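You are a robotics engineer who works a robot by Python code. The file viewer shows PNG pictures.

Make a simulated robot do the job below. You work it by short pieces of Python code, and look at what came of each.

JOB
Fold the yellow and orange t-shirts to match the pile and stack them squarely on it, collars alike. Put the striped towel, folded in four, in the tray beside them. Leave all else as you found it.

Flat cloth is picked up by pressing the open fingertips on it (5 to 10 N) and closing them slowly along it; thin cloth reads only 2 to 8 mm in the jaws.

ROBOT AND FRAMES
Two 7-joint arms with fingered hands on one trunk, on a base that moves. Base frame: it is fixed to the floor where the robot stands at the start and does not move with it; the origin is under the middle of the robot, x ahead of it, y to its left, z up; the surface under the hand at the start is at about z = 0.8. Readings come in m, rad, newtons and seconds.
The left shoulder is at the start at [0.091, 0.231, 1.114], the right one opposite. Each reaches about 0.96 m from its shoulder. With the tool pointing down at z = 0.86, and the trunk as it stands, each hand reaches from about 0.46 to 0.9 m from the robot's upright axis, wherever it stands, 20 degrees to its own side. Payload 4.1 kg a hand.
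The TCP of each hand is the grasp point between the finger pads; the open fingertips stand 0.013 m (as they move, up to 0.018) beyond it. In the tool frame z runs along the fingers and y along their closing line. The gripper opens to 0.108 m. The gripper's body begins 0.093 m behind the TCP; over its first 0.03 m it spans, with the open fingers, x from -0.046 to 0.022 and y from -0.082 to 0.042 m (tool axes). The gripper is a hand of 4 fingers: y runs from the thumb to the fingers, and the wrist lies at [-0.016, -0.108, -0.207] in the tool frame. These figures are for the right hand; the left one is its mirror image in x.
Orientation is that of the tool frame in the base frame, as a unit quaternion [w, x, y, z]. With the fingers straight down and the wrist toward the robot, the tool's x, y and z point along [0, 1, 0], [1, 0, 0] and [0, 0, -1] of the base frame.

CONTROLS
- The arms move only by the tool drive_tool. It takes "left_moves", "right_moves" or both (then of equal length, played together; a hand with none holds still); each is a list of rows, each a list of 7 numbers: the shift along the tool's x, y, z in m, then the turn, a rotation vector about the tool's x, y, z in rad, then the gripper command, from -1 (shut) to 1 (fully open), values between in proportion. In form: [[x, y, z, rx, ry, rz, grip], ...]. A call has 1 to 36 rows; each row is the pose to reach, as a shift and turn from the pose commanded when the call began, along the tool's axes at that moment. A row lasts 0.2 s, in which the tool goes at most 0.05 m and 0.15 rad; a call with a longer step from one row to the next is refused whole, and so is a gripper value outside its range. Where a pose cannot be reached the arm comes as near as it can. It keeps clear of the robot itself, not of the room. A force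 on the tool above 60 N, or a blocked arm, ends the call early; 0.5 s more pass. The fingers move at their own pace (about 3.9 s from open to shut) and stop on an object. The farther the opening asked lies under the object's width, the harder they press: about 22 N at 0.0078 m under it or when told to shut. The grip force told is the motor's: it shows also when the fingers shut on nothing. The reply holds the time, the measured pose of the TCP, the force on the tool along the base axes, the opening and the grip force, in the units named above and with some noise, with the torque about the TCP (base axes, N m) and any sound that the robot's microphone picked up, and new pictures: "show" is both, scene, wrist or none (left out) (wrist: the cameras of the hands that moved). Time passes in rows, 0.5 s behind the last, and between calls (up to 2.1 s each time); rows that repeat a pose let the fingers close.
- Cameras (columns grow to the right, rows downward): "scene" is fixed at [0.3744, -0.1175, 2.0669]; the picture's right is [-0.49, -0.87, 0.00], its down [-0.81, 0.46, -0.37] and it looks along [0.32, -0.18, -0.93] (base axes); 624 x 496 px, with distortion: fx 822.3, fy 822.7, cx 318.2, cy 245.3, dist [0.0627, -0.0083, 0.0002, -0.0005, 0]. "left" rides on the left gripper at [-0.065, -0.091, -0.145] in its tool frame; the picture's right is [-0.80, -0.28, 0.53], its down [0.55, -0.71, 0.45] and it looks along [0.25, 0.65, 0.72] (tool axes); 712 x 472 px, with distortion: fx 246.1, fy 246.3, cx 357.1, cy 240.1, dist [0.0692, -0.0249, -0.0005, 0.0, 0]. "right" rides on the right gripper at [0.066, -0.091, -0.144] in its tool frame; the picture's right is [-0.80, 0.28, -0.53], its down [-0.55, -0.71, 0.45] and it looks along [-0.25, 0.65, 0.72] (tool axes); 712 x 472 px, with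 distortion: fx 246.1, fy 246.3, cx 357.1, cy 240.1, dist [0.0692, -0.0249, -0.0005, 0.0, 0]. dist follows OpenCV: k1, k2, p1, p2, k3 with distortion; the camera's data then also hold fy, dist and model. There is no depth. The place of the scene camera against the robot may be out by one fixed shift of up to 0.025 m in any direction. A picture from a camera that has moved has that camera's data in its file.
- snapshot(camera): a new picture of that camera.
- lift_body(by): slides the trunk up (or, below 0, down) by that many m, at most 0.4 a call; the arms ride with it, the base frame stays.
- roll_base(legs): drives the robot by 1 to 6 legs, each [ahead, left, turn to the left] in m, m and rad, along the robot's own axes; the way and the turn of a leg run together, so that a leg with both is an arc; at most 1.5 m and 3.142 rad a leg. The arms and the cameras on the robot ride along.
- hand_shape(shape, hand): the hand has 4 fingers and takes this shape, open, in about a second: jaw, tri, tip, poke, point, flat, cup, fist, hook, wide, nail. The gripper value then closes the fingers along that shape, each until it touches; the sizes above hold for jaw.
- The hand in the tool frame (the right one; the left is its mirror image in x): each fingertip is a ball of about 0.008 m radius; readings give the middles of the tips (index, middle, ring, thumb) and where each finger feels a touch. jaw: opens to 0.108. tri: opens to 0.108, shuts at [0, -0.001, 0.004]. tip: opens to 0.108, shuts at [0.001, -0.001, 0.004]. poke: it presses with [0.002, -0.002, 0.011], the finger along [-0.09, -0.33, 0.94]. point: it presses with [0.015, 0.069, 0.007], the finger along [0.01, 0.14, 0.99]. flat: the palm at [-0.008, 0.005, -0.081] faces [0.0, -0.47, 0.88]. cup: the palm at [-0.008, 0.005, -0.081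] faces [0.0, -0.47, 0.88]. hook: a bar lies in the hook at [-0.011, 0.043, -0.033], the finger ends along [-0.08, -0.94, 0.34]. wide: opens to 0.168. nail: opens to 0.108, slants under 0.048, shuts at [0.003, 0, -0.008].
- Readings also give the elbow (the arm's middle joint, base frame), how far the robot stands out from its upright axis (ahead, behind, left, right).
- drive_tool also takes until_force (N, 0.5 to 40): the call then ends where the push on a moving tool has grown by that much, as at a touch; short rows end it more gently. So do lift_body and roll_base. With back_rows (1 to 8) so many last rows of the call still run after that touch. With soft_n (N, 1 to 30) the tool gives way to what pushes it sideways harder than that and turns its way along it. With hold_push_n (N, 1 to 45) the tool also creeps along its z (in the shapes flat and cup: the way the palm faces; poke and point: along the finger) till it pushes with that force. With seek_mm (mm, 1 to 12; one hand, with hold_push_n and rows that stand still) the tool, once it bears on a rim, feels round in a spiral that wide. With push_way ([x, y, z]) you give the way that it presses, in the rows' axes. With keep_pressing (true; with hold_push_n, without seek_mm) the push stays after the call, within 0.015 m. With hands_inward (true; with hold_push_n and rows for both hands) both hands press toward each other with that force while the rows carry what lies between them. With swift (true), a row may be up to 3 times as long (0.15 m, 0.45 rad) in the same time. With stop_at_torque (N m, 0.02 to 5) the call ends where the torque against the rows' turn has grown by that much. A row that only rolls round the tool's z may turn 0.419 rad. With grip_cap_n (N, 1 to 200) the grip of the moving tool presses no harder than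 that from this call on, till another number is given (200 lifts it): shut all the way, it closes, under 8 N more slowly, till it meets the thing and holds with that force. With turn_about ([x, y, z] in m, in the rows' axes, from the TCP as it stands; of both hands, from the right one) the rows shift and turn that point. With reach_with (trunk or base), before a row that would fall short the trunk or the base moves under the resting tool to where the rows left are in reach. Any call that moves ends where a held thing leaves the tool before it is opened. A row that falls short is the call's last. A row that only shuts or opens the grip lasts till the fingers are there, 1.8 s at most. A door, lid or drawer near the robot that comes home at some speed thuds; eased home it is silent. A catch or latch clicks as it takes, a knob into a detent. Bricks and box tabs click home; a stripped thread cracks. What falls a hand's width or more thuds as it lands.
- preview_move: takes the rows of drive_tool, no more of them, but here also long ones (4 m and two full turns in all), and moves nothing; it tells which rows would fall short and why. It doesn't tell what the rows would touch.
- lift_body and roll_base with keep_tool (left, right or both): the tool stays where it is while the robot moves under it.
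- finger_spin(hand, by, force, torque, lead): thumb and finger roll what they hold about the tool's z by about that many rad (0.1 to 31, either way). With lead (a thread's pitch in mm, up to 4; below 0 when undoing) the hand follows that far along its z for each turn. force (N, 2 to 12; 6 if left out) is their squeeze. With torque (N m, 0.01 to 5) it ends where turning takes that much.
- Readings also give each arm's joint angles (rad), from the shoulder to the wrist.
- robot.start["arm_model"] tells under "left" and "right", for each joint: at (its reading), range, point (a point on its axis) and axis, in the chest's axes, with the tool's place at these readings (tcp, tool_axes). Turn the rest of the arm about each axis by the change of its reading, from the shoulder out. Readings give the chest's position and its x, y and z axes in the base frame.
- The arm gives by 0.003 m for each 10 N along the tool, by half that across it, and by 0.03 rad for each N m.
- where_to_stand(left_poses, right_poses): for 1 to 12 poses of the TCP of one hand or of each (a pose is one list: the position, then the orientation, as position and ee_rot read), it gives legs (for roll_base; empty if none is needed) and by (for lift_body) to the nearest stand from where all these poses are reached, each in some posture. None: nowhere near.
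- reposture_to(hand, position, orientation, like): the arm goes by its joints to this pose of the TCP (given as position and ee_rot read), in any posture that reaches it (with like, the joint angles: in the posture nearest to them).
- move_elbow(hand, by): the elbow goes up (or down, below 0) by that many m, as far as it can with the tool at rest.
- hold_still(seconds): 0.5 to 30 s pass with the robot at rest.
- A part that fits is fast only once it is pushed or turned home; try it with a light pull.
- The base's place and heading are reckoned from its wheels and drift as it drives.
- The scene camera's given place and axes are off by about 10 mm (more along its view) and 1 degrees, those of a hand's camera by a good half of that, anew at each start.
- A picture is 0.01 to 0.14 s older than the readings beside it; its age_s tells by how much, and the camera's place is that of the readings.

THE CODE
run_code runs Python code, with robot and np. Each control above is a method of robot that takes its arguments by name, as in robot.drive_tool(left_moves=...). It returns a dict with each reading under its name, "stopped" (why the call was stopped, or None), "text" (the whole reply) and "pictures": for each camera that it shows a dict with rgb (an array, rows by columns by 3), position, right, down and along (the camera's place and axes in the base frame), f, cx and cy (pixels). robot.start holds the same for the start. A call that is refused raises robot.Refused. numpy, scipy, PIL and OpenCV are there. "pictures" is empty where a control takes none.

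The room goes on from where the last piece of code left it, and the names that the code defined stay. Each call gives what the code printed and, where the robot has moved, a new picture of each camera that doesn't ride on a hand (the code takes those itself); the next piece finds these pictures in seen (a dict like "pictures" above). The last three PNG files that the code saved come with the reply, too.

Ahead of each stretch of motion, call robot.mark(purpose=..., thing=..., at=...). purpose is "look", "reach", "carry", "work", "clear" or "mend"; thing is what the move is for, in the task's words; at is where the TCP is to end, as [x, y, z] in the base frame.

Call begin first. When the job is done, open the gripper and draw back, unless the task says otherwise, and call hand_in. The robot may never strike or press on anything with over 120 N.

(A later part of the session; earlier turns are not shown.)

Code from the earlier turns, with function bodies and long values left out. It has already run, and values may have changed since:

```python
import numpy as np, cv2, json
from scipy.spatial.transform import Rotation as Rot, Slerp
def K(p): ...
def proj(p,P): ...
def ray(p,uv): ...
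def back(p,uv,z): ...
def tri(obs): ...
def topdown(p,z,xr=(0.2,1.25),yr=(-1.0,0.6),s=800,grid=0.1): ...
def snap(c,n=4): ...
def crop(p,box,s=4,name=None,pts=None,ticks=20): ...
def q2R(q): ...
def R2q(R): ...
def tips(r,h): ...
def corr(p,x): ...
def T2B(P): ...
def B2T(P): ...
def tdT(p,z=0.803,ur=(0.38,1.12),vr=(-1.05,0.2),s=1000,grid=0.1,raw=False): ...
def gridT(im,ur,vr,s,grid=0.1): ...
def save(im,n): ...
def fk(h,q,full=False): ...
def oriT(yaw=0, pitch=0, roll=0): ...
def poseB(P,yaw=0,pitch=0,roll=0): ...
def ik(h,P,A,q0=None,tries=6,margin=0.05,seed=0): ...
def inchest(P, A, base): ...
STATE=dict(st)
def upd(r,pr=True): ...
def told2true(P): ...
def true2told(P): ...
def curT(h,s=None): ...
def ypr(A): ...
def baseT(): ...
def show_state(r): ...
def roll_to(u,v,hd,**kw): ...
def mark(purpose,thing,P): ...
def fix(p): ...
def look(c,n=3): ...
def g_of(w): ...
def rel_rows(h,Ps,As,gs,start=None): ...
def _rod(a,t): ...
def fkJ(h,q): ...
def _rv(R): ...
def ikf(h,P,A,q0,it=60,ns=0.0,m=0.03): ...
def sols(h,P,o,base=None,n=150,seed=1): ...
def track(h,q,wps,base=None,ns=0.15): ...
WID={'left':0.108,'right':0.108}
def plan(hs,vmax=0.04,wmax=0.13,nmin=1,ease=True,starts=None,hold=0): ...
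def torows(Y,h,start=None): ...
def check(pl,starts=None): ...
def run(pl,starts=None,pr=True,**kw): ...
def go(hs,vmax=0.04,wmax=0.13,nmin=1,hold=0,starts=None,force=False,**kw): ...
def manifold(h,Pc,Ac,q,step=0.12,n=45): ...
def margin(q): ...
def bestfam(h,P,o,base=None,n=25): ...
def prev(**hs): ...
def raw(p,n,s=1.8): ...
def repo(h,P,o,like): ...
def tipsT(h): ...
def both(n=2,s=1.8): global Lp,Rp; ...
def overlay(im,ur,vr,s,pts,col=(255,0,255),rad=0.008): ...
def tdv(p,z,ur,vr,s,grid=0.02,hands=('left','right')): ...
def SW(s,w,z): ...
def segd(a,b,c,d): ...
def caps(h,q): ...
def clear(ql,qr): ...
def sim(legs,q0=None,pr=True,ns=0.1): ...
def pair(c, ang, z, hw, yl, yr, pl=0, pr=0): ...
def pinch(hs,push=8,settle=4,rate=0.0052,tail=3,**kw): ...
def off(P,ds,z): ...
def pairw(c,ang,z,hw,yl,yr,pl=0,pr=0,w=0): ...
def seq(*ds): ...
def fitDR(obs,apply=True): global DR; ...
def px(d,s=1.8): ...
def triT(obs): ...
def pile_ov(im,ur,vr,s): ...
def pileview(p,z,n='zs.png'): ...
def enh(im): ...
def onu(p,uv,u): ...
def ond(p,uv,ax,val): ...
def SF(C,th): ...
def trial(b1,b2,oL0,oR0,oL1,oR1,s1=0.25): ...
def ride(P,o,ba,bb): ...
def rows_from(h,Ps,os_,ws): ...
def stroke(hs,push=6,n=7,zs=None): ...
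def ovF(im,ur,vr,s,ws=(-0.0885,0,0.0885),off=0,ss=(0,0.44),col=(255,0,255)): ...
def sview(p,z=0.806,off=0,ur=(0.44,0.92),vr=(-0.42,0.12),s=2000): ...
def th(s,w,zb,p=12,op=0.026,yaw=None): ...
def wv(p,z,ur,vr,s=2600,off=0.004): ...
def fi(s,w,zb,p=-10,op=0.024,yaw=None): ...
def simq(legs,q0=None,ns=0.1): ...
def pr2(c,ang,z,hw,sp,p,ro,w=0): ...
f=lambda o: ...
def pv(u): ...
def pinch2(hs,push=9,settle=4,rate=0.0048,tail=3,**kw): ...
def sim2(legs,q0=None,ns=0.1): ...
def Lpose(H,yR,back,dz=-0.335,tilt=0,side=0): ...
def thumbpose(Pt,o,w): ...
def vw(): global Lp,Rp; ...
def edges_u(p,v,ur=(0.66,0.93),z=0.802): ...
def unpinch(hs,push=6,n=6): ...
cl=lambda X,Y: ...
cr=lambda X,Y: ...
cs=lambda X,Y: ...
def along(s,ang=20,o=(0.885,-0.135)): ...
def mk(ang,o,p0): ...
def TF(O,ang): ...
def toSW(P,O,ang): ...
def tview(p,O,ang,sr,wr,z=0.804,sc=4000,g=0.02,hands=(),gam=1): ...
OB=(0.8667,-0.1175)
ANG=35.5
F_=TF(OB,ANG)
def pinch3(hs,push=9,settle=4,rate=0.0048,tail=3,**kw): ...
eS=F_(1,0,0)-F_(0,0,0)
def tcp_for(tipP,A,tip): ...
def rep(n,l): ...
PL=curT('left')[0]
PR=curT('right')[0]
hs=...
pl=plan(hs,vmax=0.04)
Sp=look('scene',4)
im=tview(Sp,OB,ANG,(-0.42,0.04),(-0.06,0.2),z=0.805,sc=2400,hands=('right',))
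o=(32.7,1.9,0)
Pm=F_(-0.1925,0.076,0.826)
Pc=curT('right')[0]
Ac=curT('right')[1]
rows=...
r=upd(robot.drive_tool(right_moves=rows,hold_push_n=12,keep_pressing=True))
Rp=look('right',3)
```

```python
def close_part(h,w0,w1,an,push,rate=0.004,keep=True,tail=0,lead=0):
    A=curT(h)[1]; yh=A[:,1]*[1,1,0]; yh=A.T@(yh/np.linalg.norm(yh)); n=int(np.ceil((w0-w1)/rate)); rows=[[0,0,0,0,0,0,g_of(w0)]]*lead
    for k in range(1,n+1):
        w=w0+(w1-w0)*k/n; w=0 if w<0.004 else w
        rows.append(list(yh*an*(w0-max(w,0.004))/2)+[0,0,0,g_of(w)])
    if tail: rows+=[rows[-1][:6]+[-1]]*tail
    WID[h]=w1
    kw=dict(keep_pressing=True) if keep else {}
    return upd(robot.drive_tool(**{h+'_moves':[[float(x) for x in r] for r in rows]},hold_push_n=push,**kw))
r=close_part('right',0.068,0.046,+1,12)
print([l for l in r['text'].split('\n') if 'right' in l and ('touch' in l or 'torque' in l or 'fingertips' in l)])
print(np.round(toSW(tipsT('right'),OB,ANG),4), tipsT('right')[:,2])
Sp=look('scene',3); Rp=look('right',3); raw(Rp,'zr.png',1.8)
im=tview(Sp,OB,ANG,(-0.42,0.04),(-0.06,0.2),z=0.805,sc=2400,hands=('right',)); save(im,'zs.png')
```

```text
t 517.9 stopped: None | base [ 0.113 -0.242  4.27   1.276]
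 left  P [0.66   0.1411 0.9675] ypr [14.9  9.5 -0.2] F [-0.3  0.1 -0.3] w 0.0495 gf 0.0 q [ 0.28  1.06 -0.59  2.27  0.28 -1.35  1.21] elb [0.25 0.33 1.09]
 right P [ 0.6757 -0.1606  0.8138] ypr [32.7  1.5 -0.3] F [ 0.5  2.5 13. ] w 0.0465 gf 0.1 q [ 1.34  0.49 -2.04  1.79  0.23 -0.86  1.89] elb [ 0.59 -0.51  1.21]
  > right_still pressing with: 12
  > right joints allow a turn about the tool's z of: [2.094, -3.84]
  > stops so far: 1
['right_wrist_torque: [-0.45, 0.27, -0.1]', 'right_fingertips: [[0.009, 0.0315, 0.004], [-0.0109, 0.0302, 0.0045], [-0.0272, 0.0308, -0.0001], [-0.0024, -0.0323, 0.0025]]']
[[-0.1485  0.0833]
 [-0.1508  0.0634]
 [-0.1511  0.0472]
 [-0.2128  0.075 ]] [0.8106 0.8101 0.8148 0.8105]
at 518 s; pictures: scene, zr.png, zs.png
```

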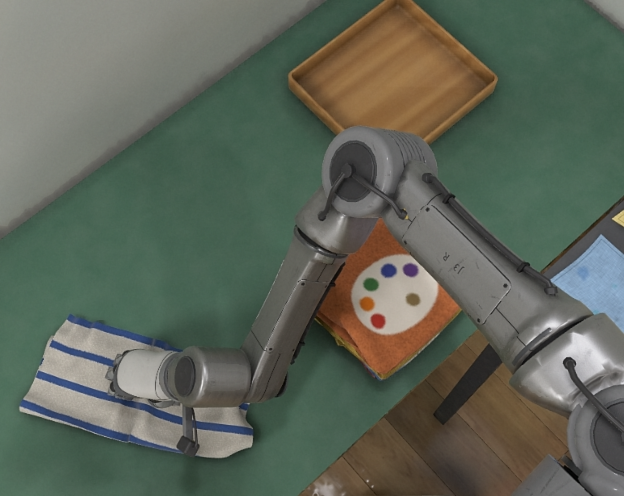

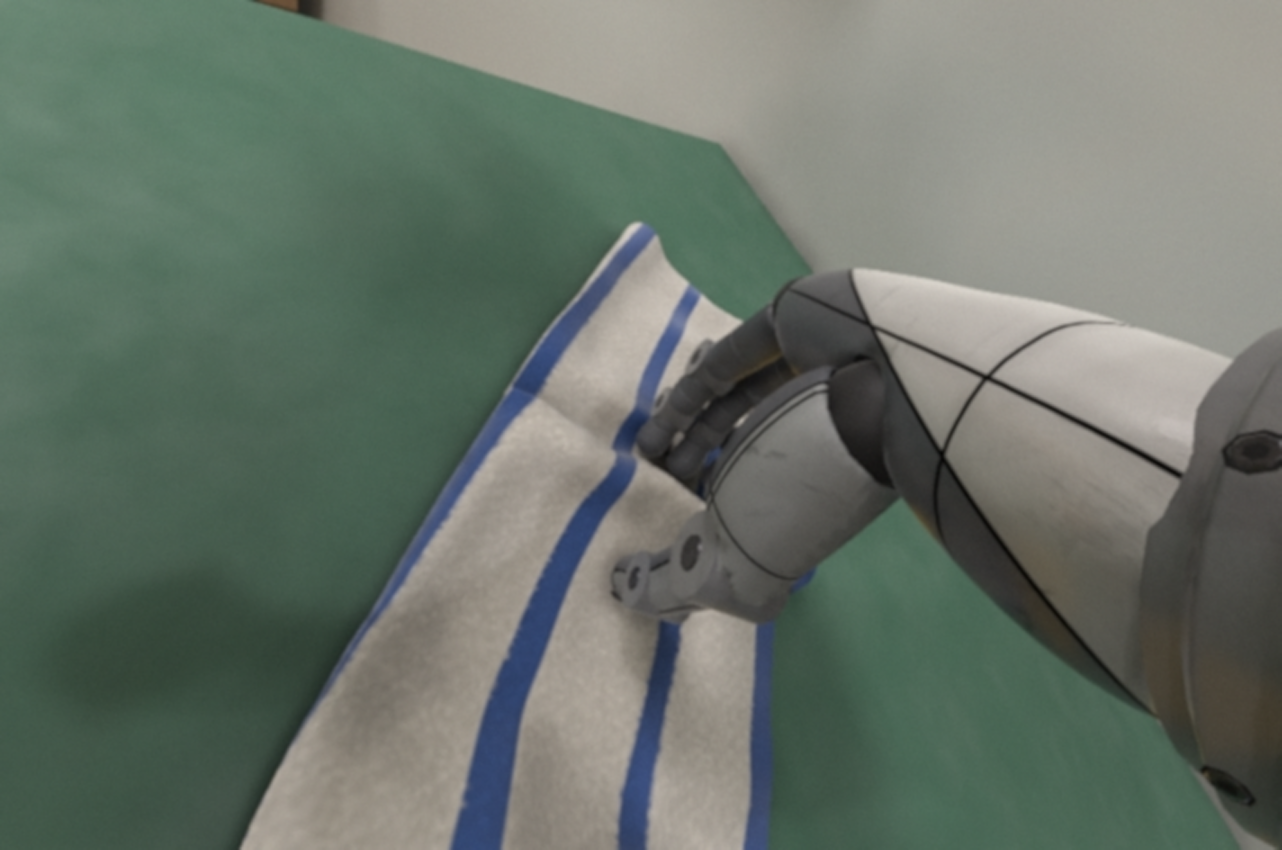

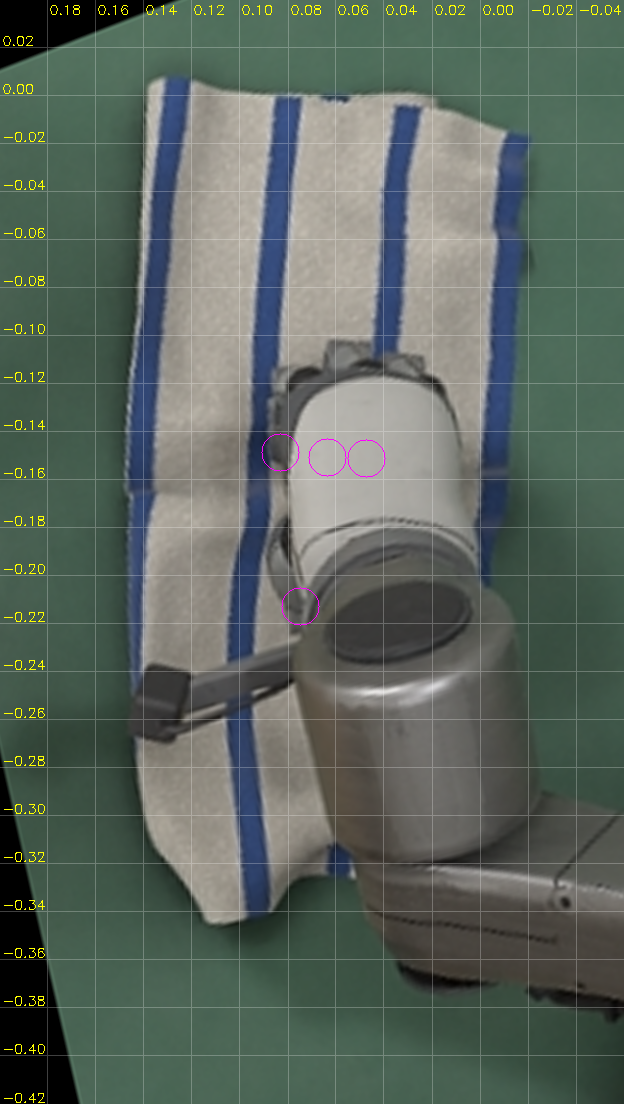

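```python
r=close_part('right',0.046,0.0,+1,13,keep=False,tail=3,lead=1)
print([l for l in r['text'].split('\n') if 'right' in l and ('touch' in l or 'torque' in l or 'fingertips' in l)])
print(np.round(toSW(tipsT('right'),OB,ANG),4), tipsT('right')[:,2])
Sp=look('scene',3); Rp=look('right',3); raw(Rp,'zr.png',1.8)
im=tview(Sp,OB,ANG,(-0.42,0.04),(-0.06,0.2),z=0.805,sc=2400,hands=('right',)); save(im,'zs.png')
```

```text
t 521.6 stopped: None | base [ 0.113 -0.242  4.27   1.276]
 left  P [0.6599 0.141  0.9677] ypr [14.9  9.5 -0.2] F [ 0.3  0.3 -0.1] w 0.0495 gf 0.0 q [ 0.28  1.06 -0.59  2.27  0.28 -1.35  1.21] elb [0.25 0.33 1.09]
 right P [ 0.6928 -0.1496  0.812 ] ypr [32.8  2.  -0.3] F [-1.  -1.8 13.6] w 0.0076 gf 21.8 q [ 1.34  0.46 -2.02  1.72  0.25 -0.82  1.87] elb [ 0.59 -0.5   1.21]
  > left_mean force: [0.28, 0.24, -0.05]
  > right_mean force: [-1.13, -2.46, 13.14]
  > right joints allow a turn about the tool's z of: [2.269, -2.443]
  > stops so far: 1
['right_wrist_torque: [0.1, 0.08, 0.1]', 'right_fingertips: [[0.0074, 0.0074, 0.0026], [-0.0108, 0.008, 0.0033], [-0.0284, 0.0057, 0.0], [0.0004, -0.0084, 0.0012]]']
[[-0.1524  0.0819]
 [-0.1526  0.0637]
 [-0.1559  0.0462]
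 [-0.1686  0.0756]] [0.8096 0.809  0.8123 0.8105]
at 522 s; pictures: scene, zr.png, zs.png
```

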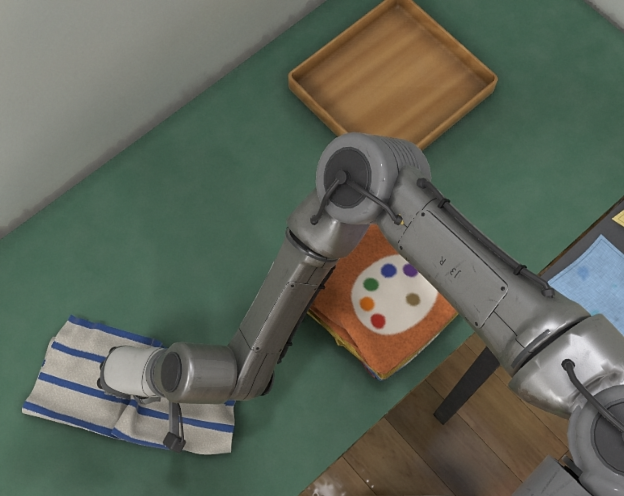

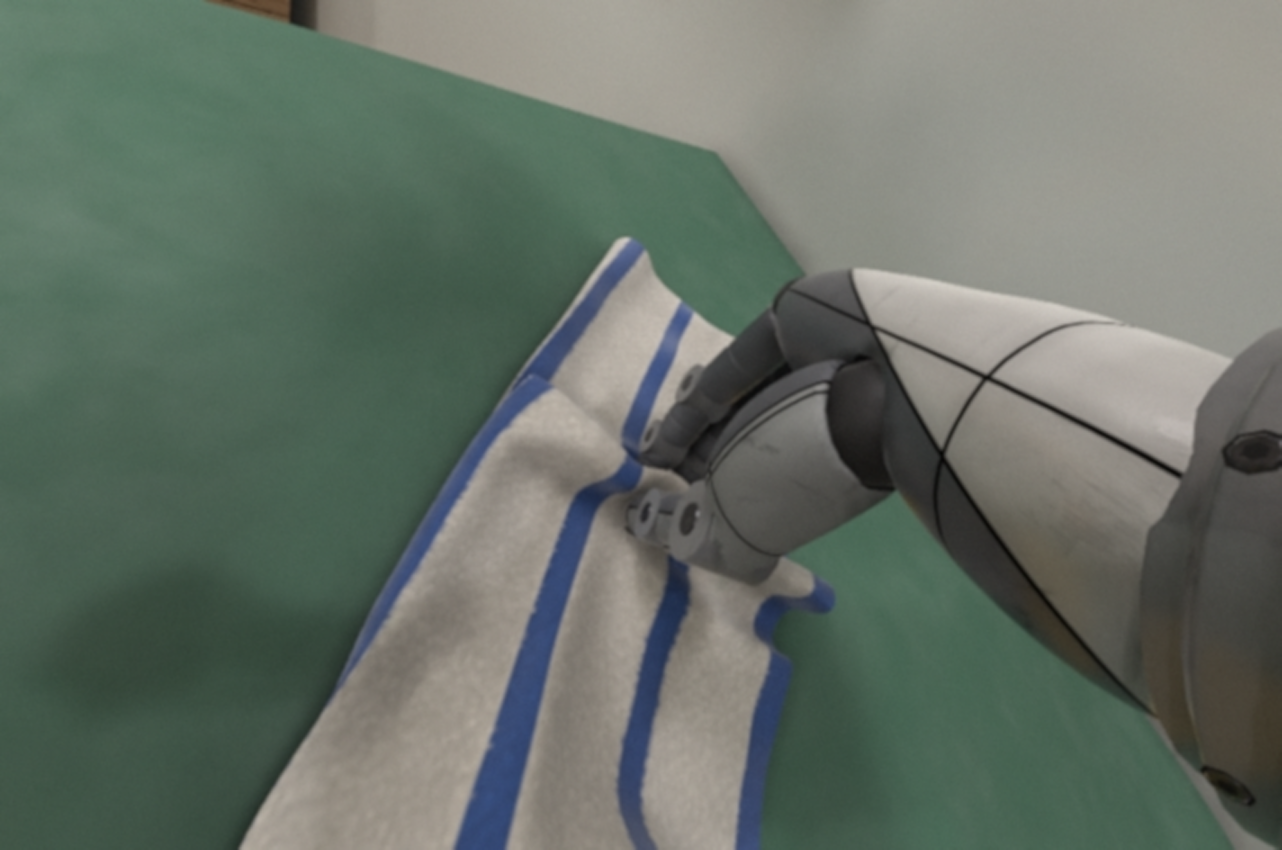

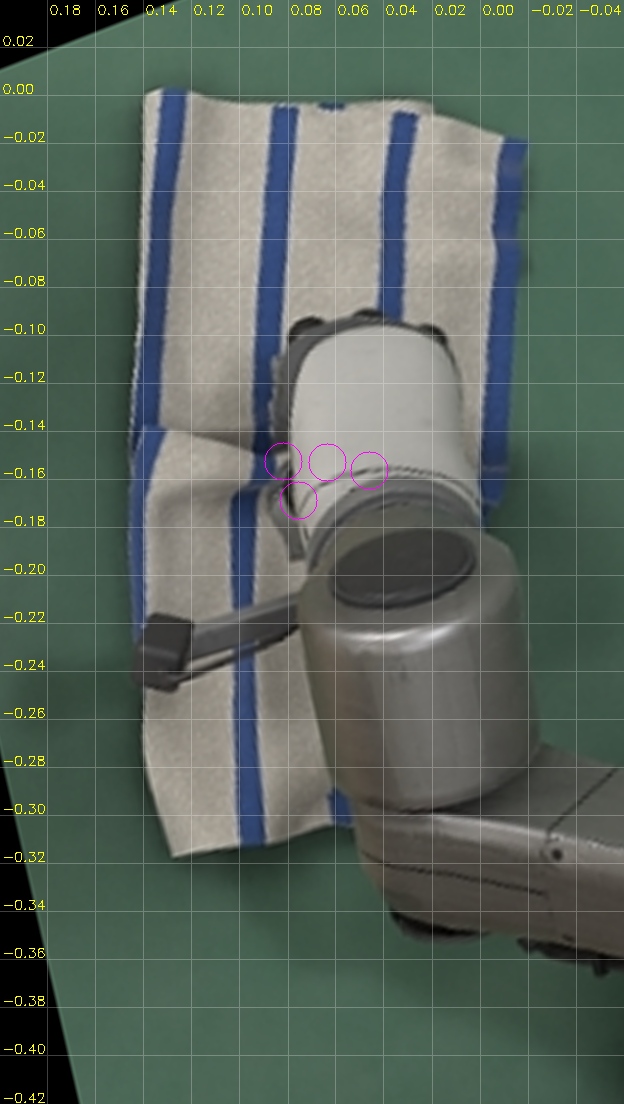

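```python
im=tdT(Sp,0.835,(0.62,1.04),(-1.02,-0.58),2200,0.02); save(im,'zs.png') if im is not None else None
Pc=curT('right')[0]
way=[(Pc+[0,0,0.10],(32.8,2,0),0),(Pc+[0.003,-0.005,0.185],(30,2,0),0),((0.73,-0.23,1.05),(10,2,0),0),((0.80,-0.45,1.06),(0,3,0),0),((0.87,-0.70,1.05),(0,5,0),0),((0.90,-0.80,1.02),(0,6,0),0),((0.885,-0.805,0.96),(0,10,0),0),((0.83,-0.805,0.89),(0,20,0),0),((0.78,-0.805,0.84),(0,28,0),0)]
pl=plan({'right':way},vmax=0.035); check(pl)
```

```text
preview 36 rows: ['every row is in reach']
at 522 s; pictures: scene, zs.png
```

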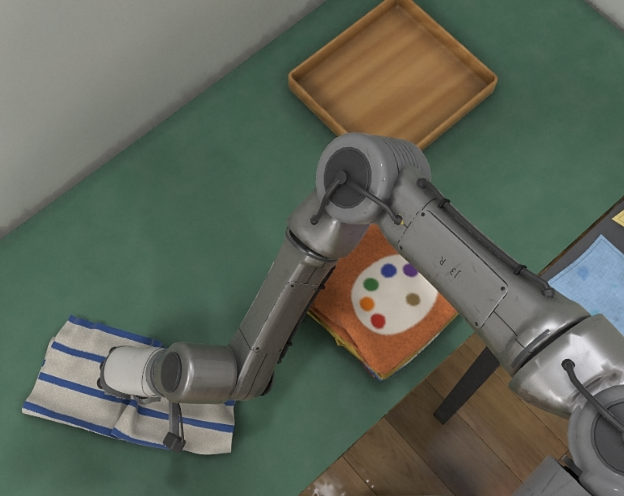

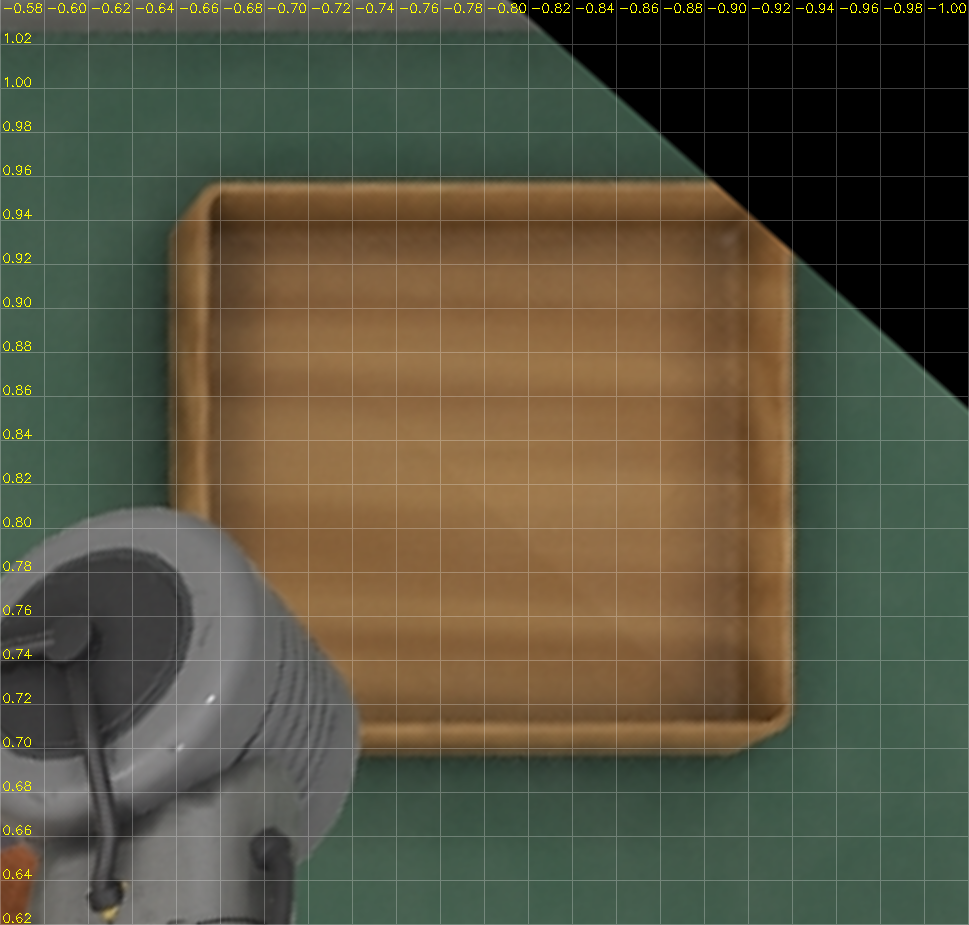

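```python
mark('work','striped towel (second fold)',(0.70,-0.16,1.02))
Pc=curT('right')[0]
pl=plan({'right':[(Pc+[0,0,0.02],(32.8,2,0),0),(Pc+[-0.002,-0.001,0.11],(32.8,2,0),0),((0.696,-0.160,1.02),(29,2,0),0)]},vmax=0.018,hold=1)
if check(pl): r=run(pl)
Sp=look('scene',3); both(3); crop(Sp,(0,250,300,496),4,'zs.png')
```

```text
preview 14 rows: ['every row is in reach']
t 524.9 stopped: None | base [ 0.113 -0.242  4.27   1.277]
 left  P [0.6606 0.141  0.9673] ypr [14.9  9.5 -0.2] F [-0.5  0.2  0.1] w 0.0495 gf 0.1 q [ 0.28  1.06 -0.59  2.27  0.27 -1.35  1.21] elb [0.25 0.33 1.09]
 right P [ 0.6963 -0.1606  1.0147] ypr [29.   1.8 -0.2] F [-1.7 -1.1  0.9] w 0.0 gf 22.2 q [ 1.73  0.67 -1.94  2.09  0.64 -0.92  1.83] elb [ 0.59 -0.53  1.38]
  > right joints allow a turn about the tool's z of: [1.745, -3.491]
  > stops so far: 1
at 525 s; pictures: scene, zl.png, zr.png, zs.png
```

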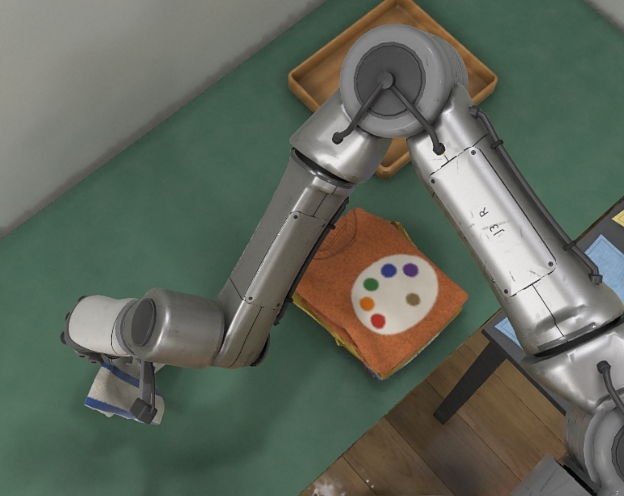

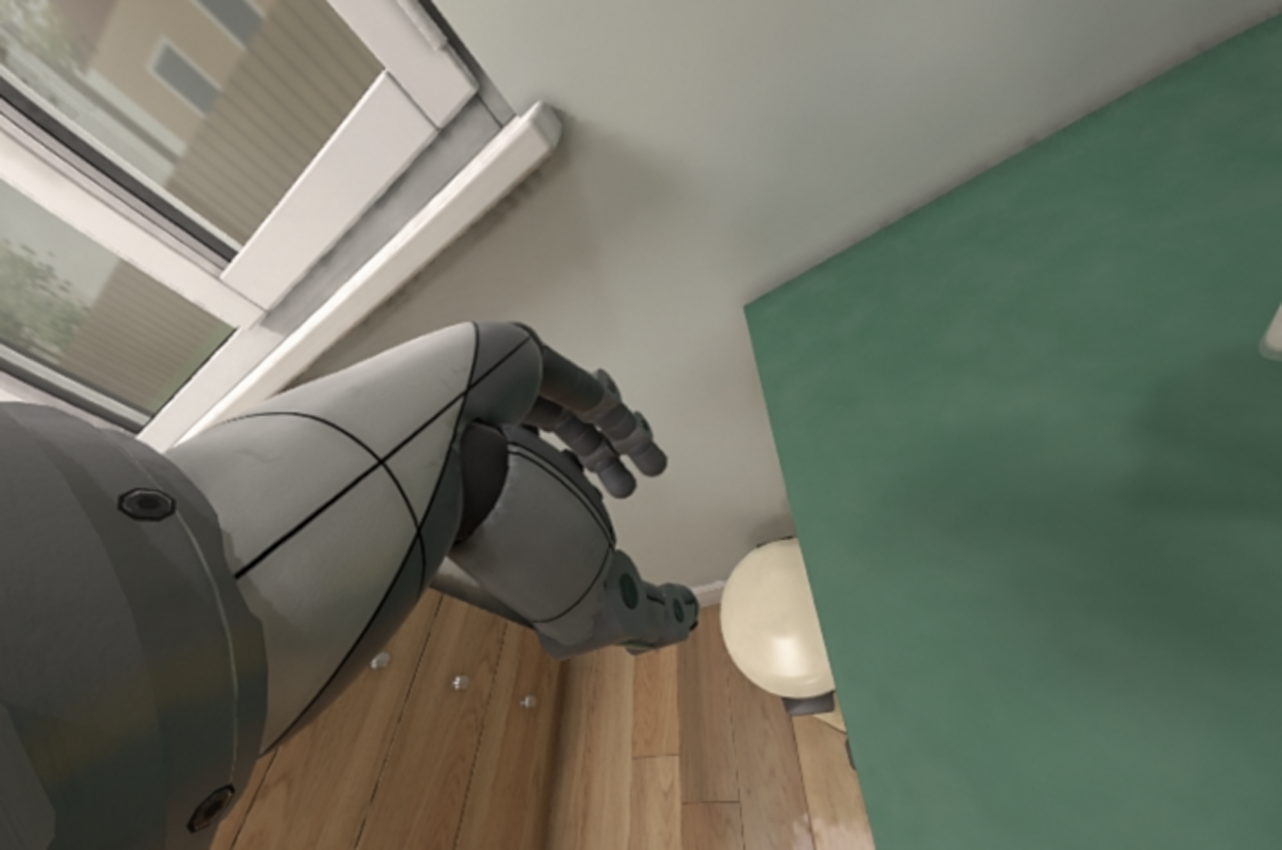

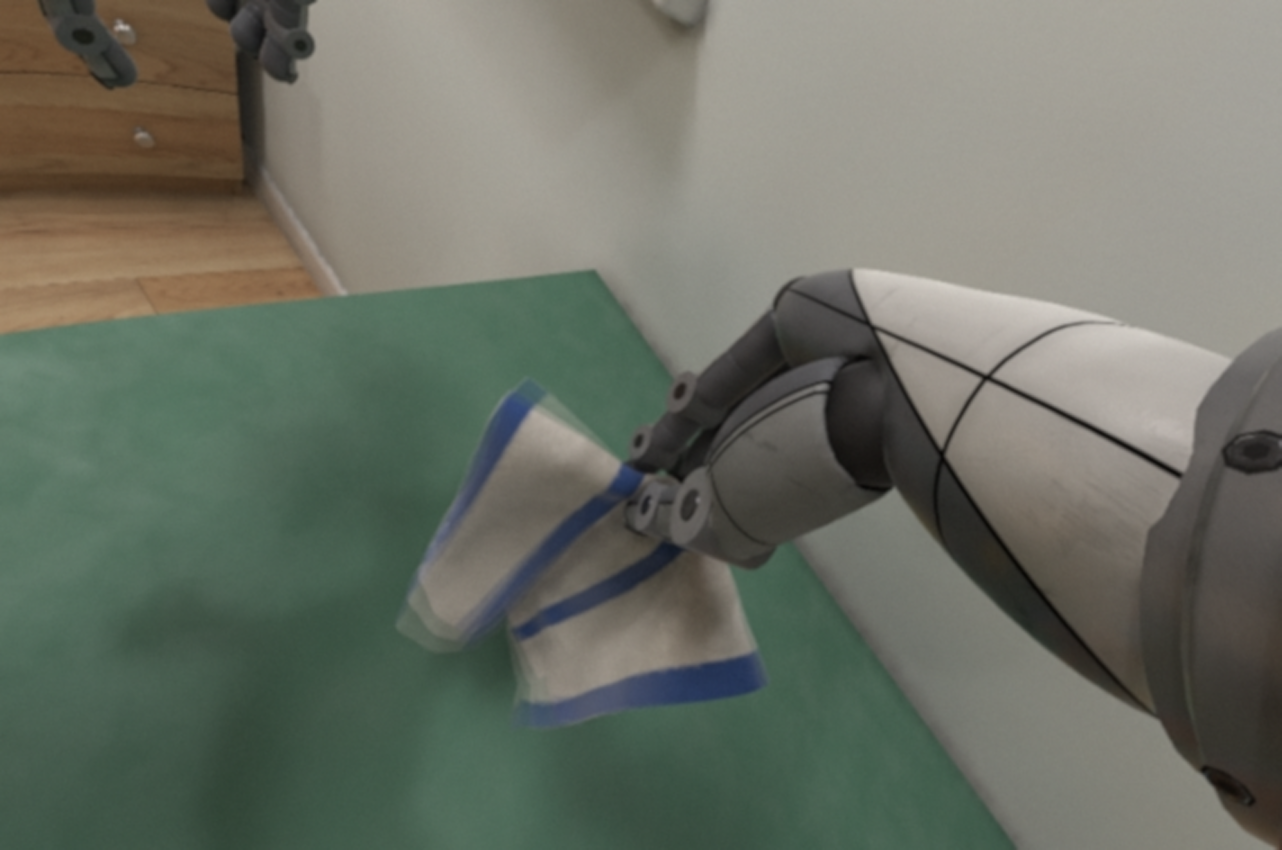

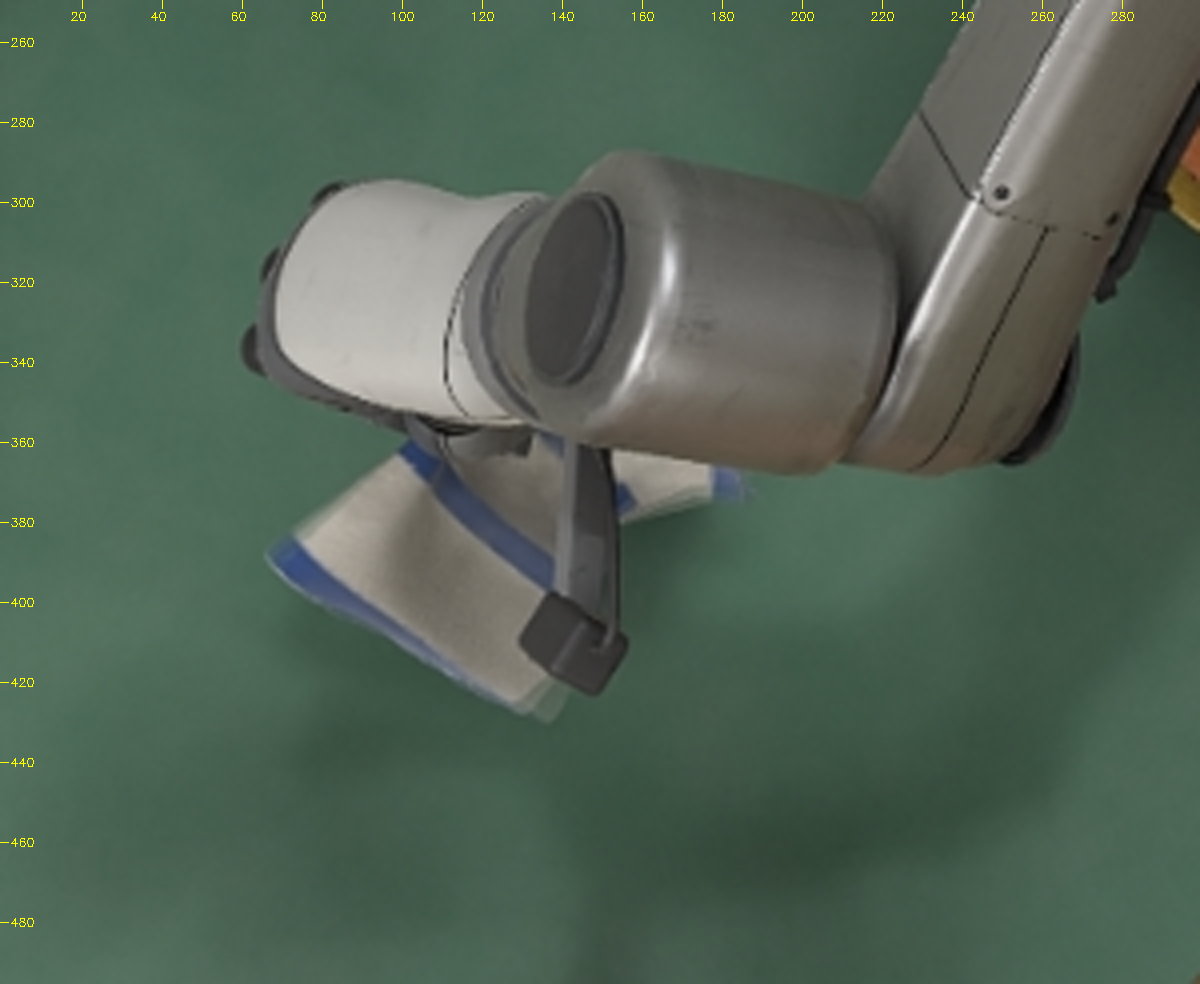

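```python
Rp=look('right',1); Sp=look('scene',1); Lp=look('left',1)
crop(Rp,(200,190,450,420),4.5,'zr.png'); crop(Sp,(50,310,210,450),7,'zs.png'); crop(Lp,(600,100,712,280),5,'zl.png')
print(tipsT('right'))
```

```text
[[ 0.702  -0.1534  1.0097]
 [ 0.7043 -0.1661  1.01  ]
 [ 0.7101 -0.1838  1.0152]
 [ 0.6916 -0.1626  1.0115]]
at 528 s; pictures: zr.png, zs.png, zl.png
```

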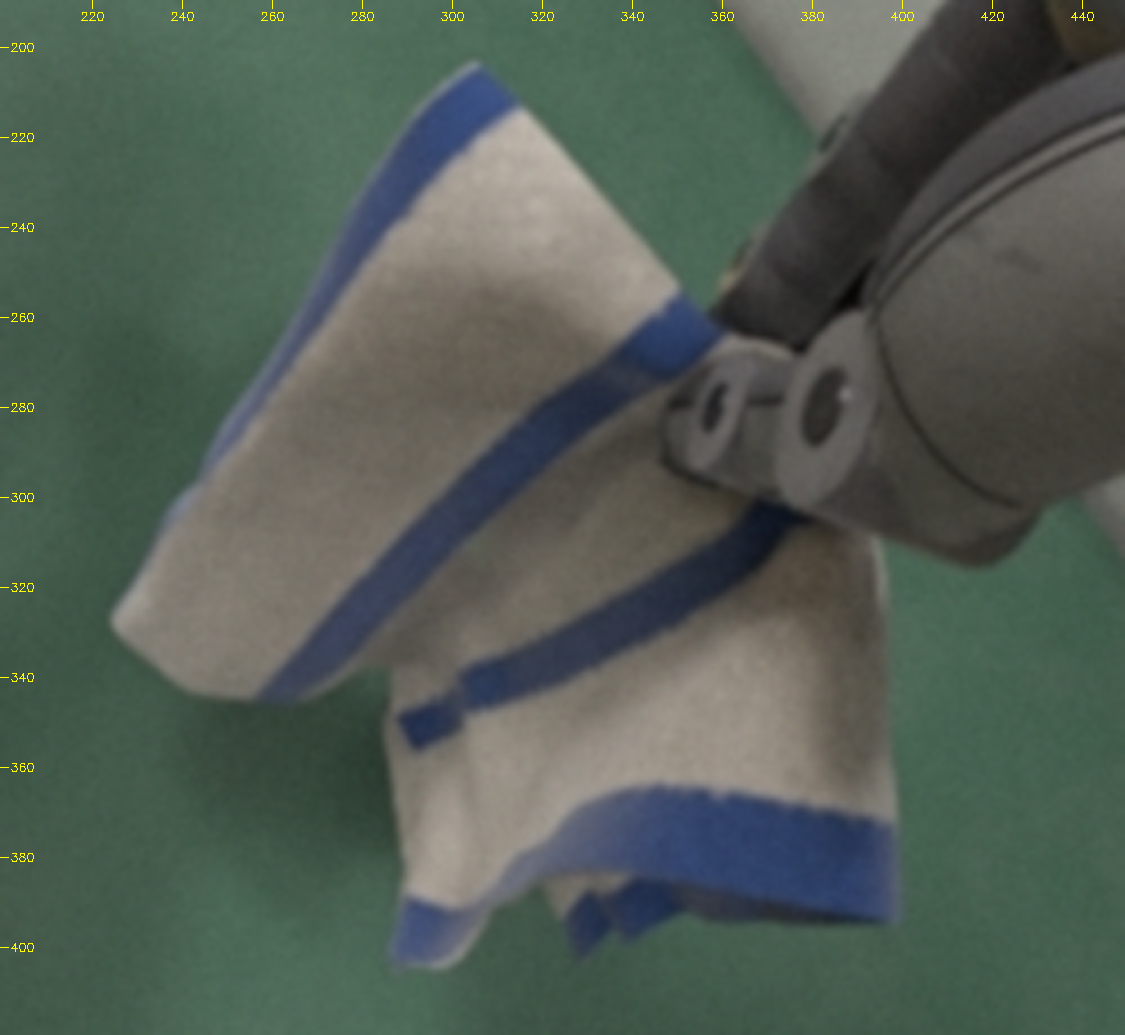

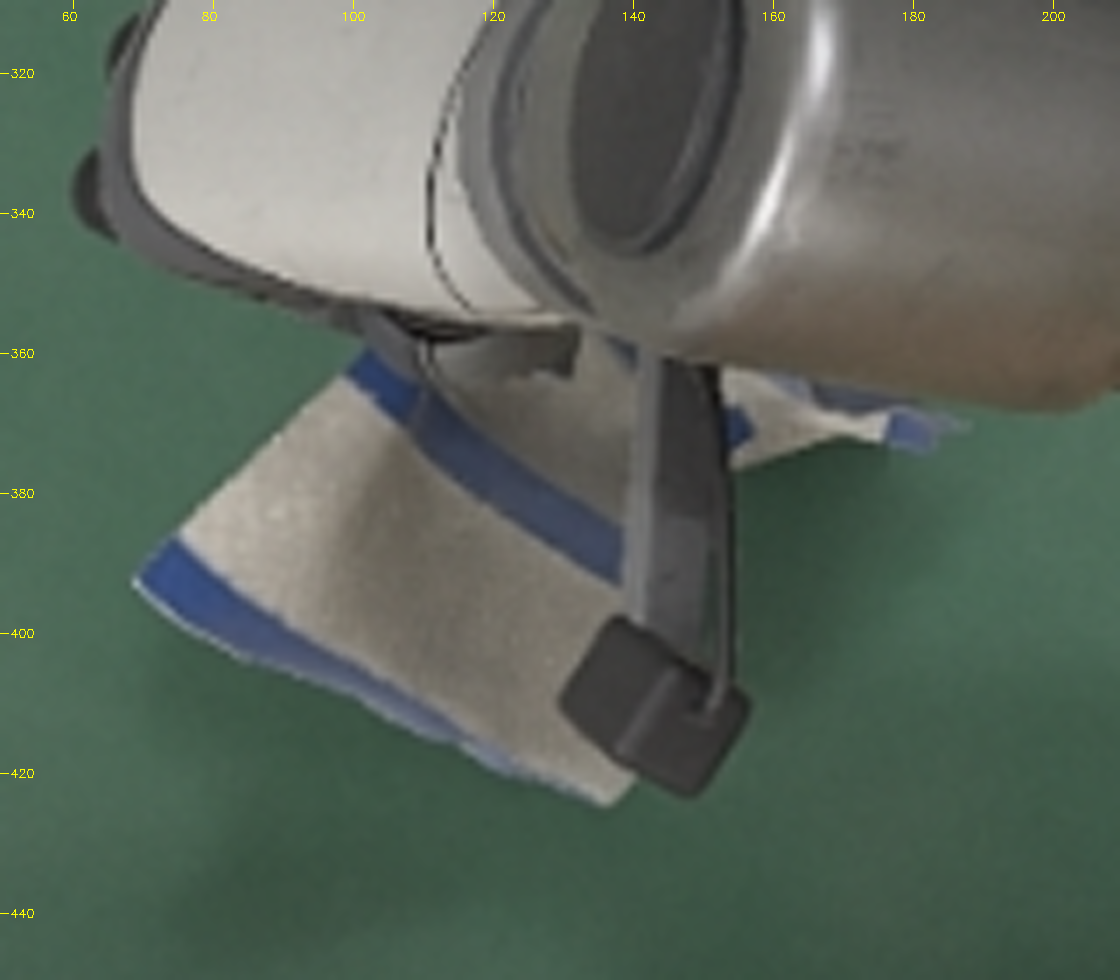

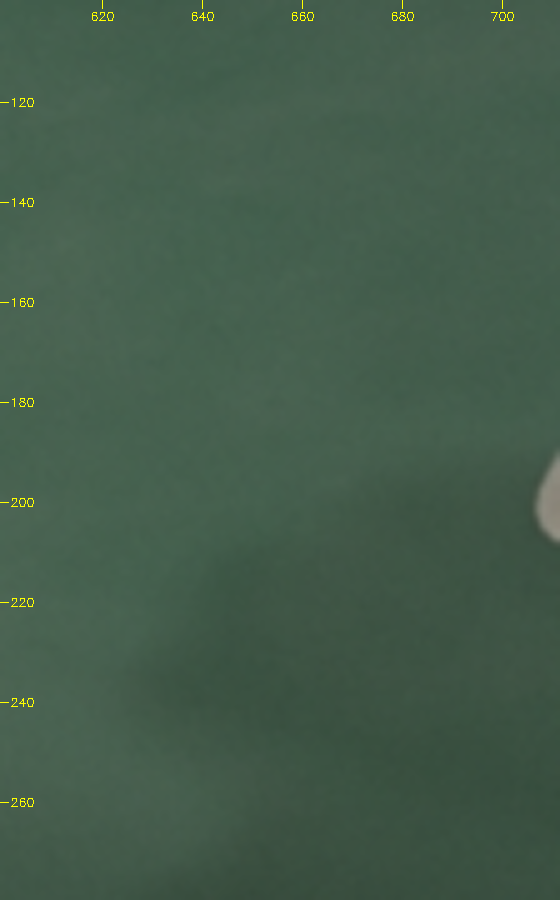

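```python
Pc,Ac=curT('right')
def rel(n,l):
    P,res=triT(l); d=P-Pc; print(n,P,'tool x(left),y(fwd),z(down)',np.round(Ac.T@d,3),res); return P
rel('top fold corner',[(Rp,(306,203.5)),(Sp,(68.8,392.7))])
rel('stripe3 top',[(Rp,(350.5,254)),(Sp,(99,363))])
rel('near fold-side bottom',[(Rp,(224.5,327.5)),(Sp,(136.3,424.5))])
rel('near hem corner',[(Rp,(287,404)),(Sp,(182,374))])
rel('stripe2 end',[(Rp,(290,352)),(Sp,(156,371.5))])
```

```text
top fold corner [ 0.6909 -0.0914  1.0161] tool x(left),y(fwd),z(down) [ 0.063  0.029 -0.001] [0.0007 0.0007]
stripe3 top [ 0.6944 -0.1415  1.0214] tool x(left),y(fwd),z(down) [ 0.018  0.008 -0.007] [0.0004 0.0004]
near fold-side bottom [ 0.6508 -0.1202  0.8312] tool x(left),y(fwd),z(down) [ 0.058 -0.026  0.183] [0.0008 0.0008]
near hem corner [ 0.6466 -0.2133  0.898 ] tool x(left),y(fwd),z(down) [-0.022 -0.073  0.114] [0.001 0.001]
stripe2 end [ 0.697  -0.1882  0.8245] tool x(left),y(fwd),z(down) [-0.024 -0.019  0.19 ] [0.0004 0.0004]
at 528 s; pictures: none, as the robot has not moved
```

```python
R1=look('right',1); S1=look('scene',1); R2=look('right',1); S2=look('scene',1); R3=look('right',1)
print([float(np.abs(a['rgb'][190:420,200:450].astype(float)-b['rgb'][190:420,200:450]).mean()) for a,b in((R1,R2),(R2,R3),(Rp,R3))])
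Rp=look('right',3); Sp=look('scene',3)
crop(Rp,(200,190,450,420),4.5,'zr.png'); crop(Sp,(50,310,210,450),7,'zs.png')
def raytool(p,uv,zs):
    for z in zs:
        P=ond(p,uv,2,Pc[2]-z); print(uv,z,np.round(Ac.T@(P-Pc),3), round(float(np.linalg.norm(P-Pc)),3))
raytool(Rp,(398,392),(0,0.01,0.02,0.03)); raytool(Rp,(329,402),(0.1,0.15,0.17,0.19)); raytool(Rp,(287,404),(0.12,0.15,0.17,0.19))
```

```text
[3.288423188405797, 5.811078260869565, 5.515565217391305]
(398, 392) 0 [-0.046 -0.057 -0.002] 0.073
(398, 392) 0.01 [-0.054 -0.054  0.008] 0.077
(398, 392) 0.02 [-0.062 -0.051  0.019] 0.082
(398, 392) 0.03 [-0.07  -0.048  0.029] 0.09
(329, 402) 0.1 [-0.051 -0.062  0.098] 0.127
(329, 402) 0.15 [-0.076 -0.054  0.149] 0.175
(329, 402) 0.17 [-0.085 -0.051  0.169] 0.196
(329, 402) 0.19 [-0.095 -0.048  0.189] 0.217
(287, 404) 0.12 [-0.022 -0.073  0.118] 0.14
(287, 404) 0.15 [-0.032 -0.07   0.148] 0.167
(287, 404) 0.17 [-0.039 -0.068  0.168] 0.186
(287, 404) 0.19 [-0.045 -0.066  0.188] 0.205
at 529 s; pictures: zr.png, zs.png
```

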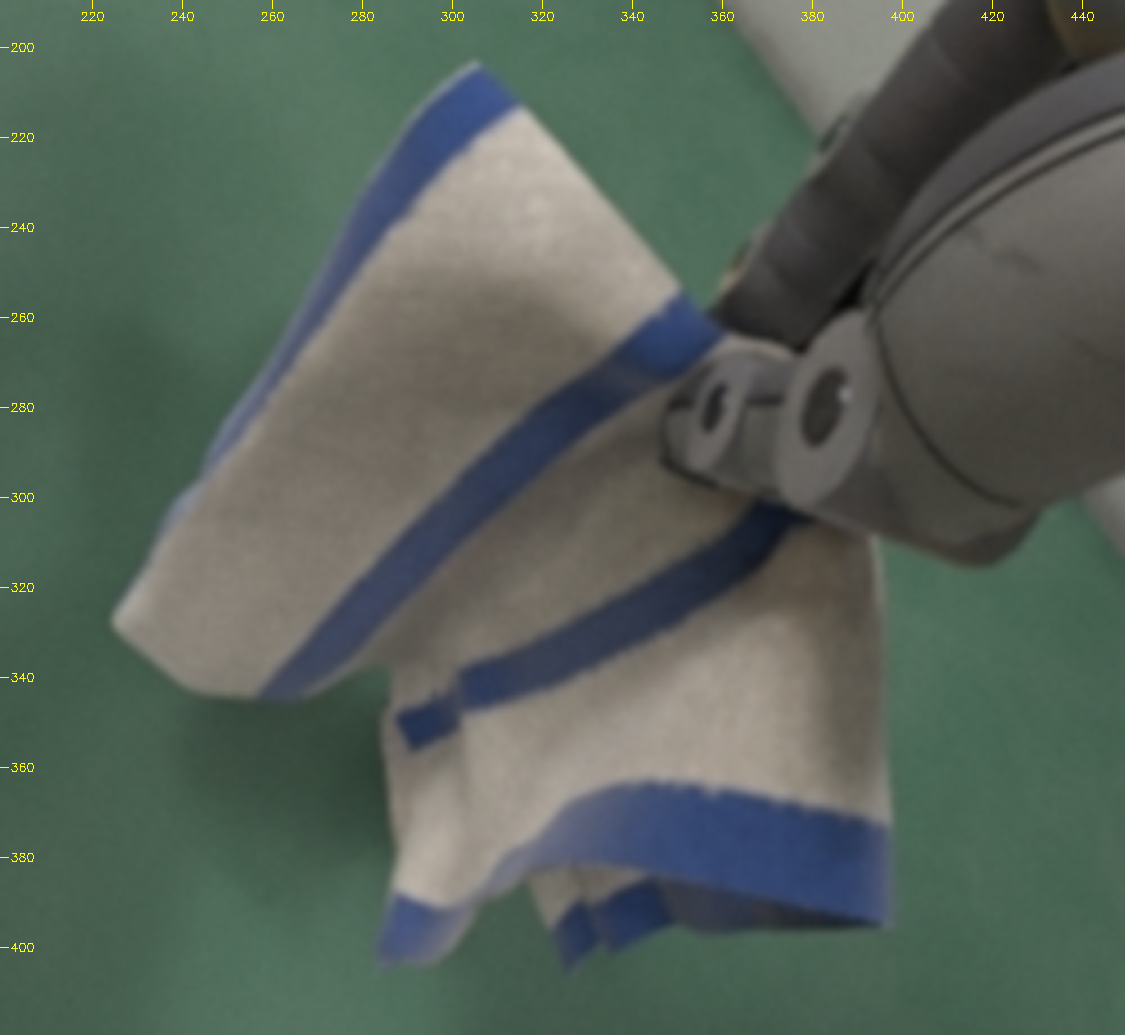

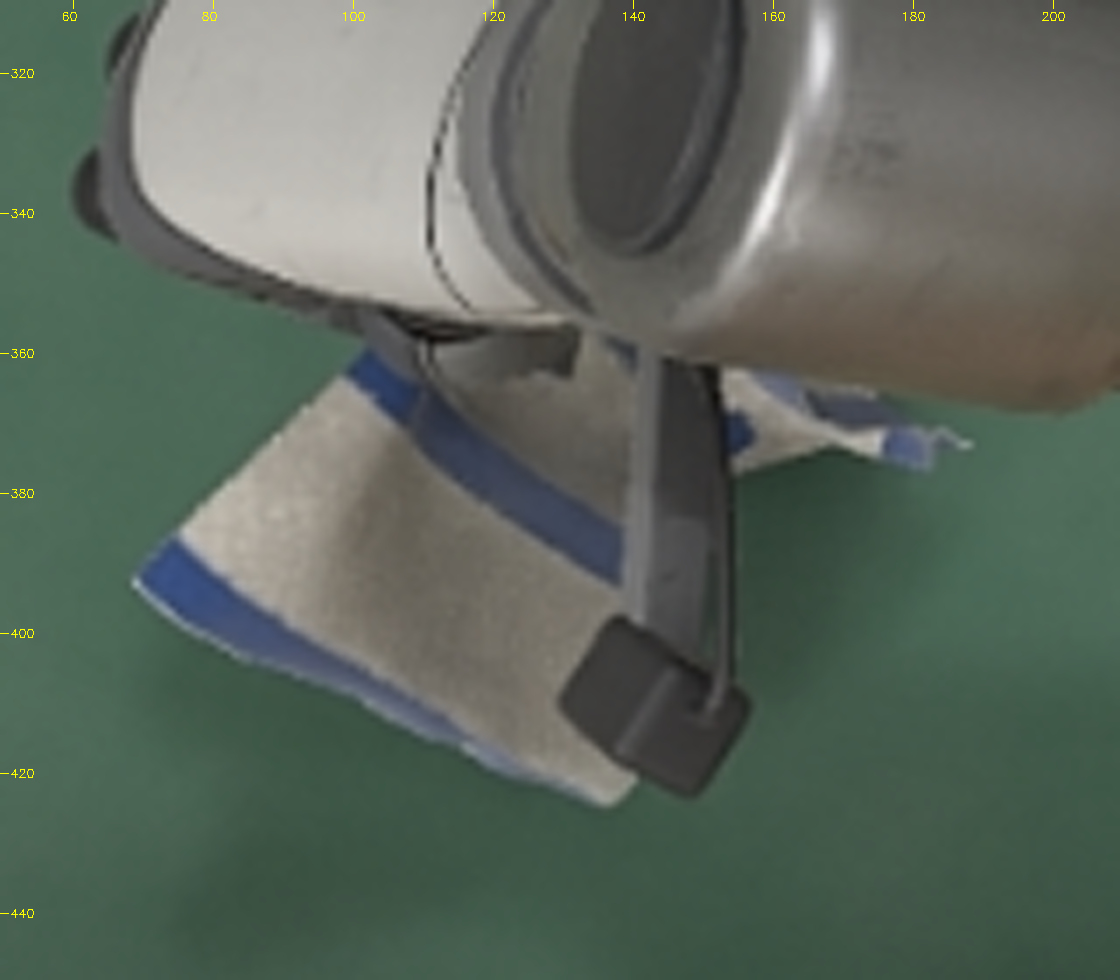

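```python
def tilt_o(yaw,th,drag=-90,p0=2):
    d=np.array([np.cos(np.radians(drag)),np.sin(np.radians(drag)),0]); ax=np.cross([0,0,1],d)
    return tuple(ypr(Rot.from_rotvec(ax*np.radians(th)).as_matrix()@oriT(yaw,p0,0)))
print(tilt_o(-60,20), oriT(*tilt_o(-60,20))[:,2])
carry=[((0.755,-0.26,1.04),(2,2,0),0),((0.82,-0.44,1.048),(-33,2,0),0),((0.842,-0.62,1.048),(-60,2,0),0)]
land=[((0.842,-0.725,1.03),tilt_o(-60,3),0),((0.842,-0.78,0.98),tilt_o(-60,8),0),((0.842,-0.85,0.915),tilt_o(-60,14),0),((0.842,-0.89,0.85),tilt_o(-60,20),0)]
pl=plan({'right':carry+land},vmax=0.035); check(pl)
b=baseT(); print(b)
Y=pl['right']; q=sim2([(b,{'right':(y[:3],tuple(y[3:6]))}) for y in Y[::3]])
```

```text
(np.float64(-58.80440168169948), np.float64(-15.261383768693747), np.float64(10.210271706534467)) [ 0.0174  0.3134 -0.9495]
preview 28 rows: ['every row is in reach']
[ 0.1127 -0.2421  4.2701  1.2771]
 r e0.000 m0.43 [ 1.7  0.7 -1.9  2.1  0.7 -1.   1.8] el[ 0.59 -0.55  1.38] | clr 0.18
 r e0.000 m0.44 [ 1.6  0.8 -1.8  2.1  0.8 -1.2  1.9] el[ 0.58 -0.59  1.36] | clr 0.23
 r e0.000 m0.48 [ 1.6  0.9 -1.7  2.   0.8 -1.3  1.9] el[ 0.56 -0.63  1.35] | clr 0.30
 r e0.000 m0.55 [ 1.5  1.  -1.7  2.   0.9 -1.4  2. ] el[ 0.54 -0.66  1.34] | clr 0.36
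 r e0.000 m0.51 [ 1.4  1.1 -1.6  1.9  1.  -1.5  2.1] el[ 0.53 -0.69  1.34] | clr 0.36
 r e0.000 m0.50 [ 1.4  1.2 -1.6  1.7  1.  -1.5  2.1] el[ 0.5  -0.72  1.33] | clr 0.36
 r e0.000 m0.68 [ 1.3  1.3 -1.6  1.6  1.  -1.3  1.9] el[ 0.47 -0.76  1.33] | clr 0.36
 r e0.000 m0.91 [ 1.2  1.3 -1.5  1.5  1.1 -1.1  1.8] el[ 0.45 -0.77  1.3 ] | clr 0.36
 r e0.000 m1.11 [ 1.   1.3 -1.5  1.2  1.2 -0.9  1.6] el[ 0.45 -0.77  1.26] | clr 0.36
 r e0.000 m0.64 [ 0.9  1.  -1.3  0.7  1.5 -0.8  1.1] el[ 0.48 -0.73  1.19] | clr 0.36
at 529 s; pictures: scene
```

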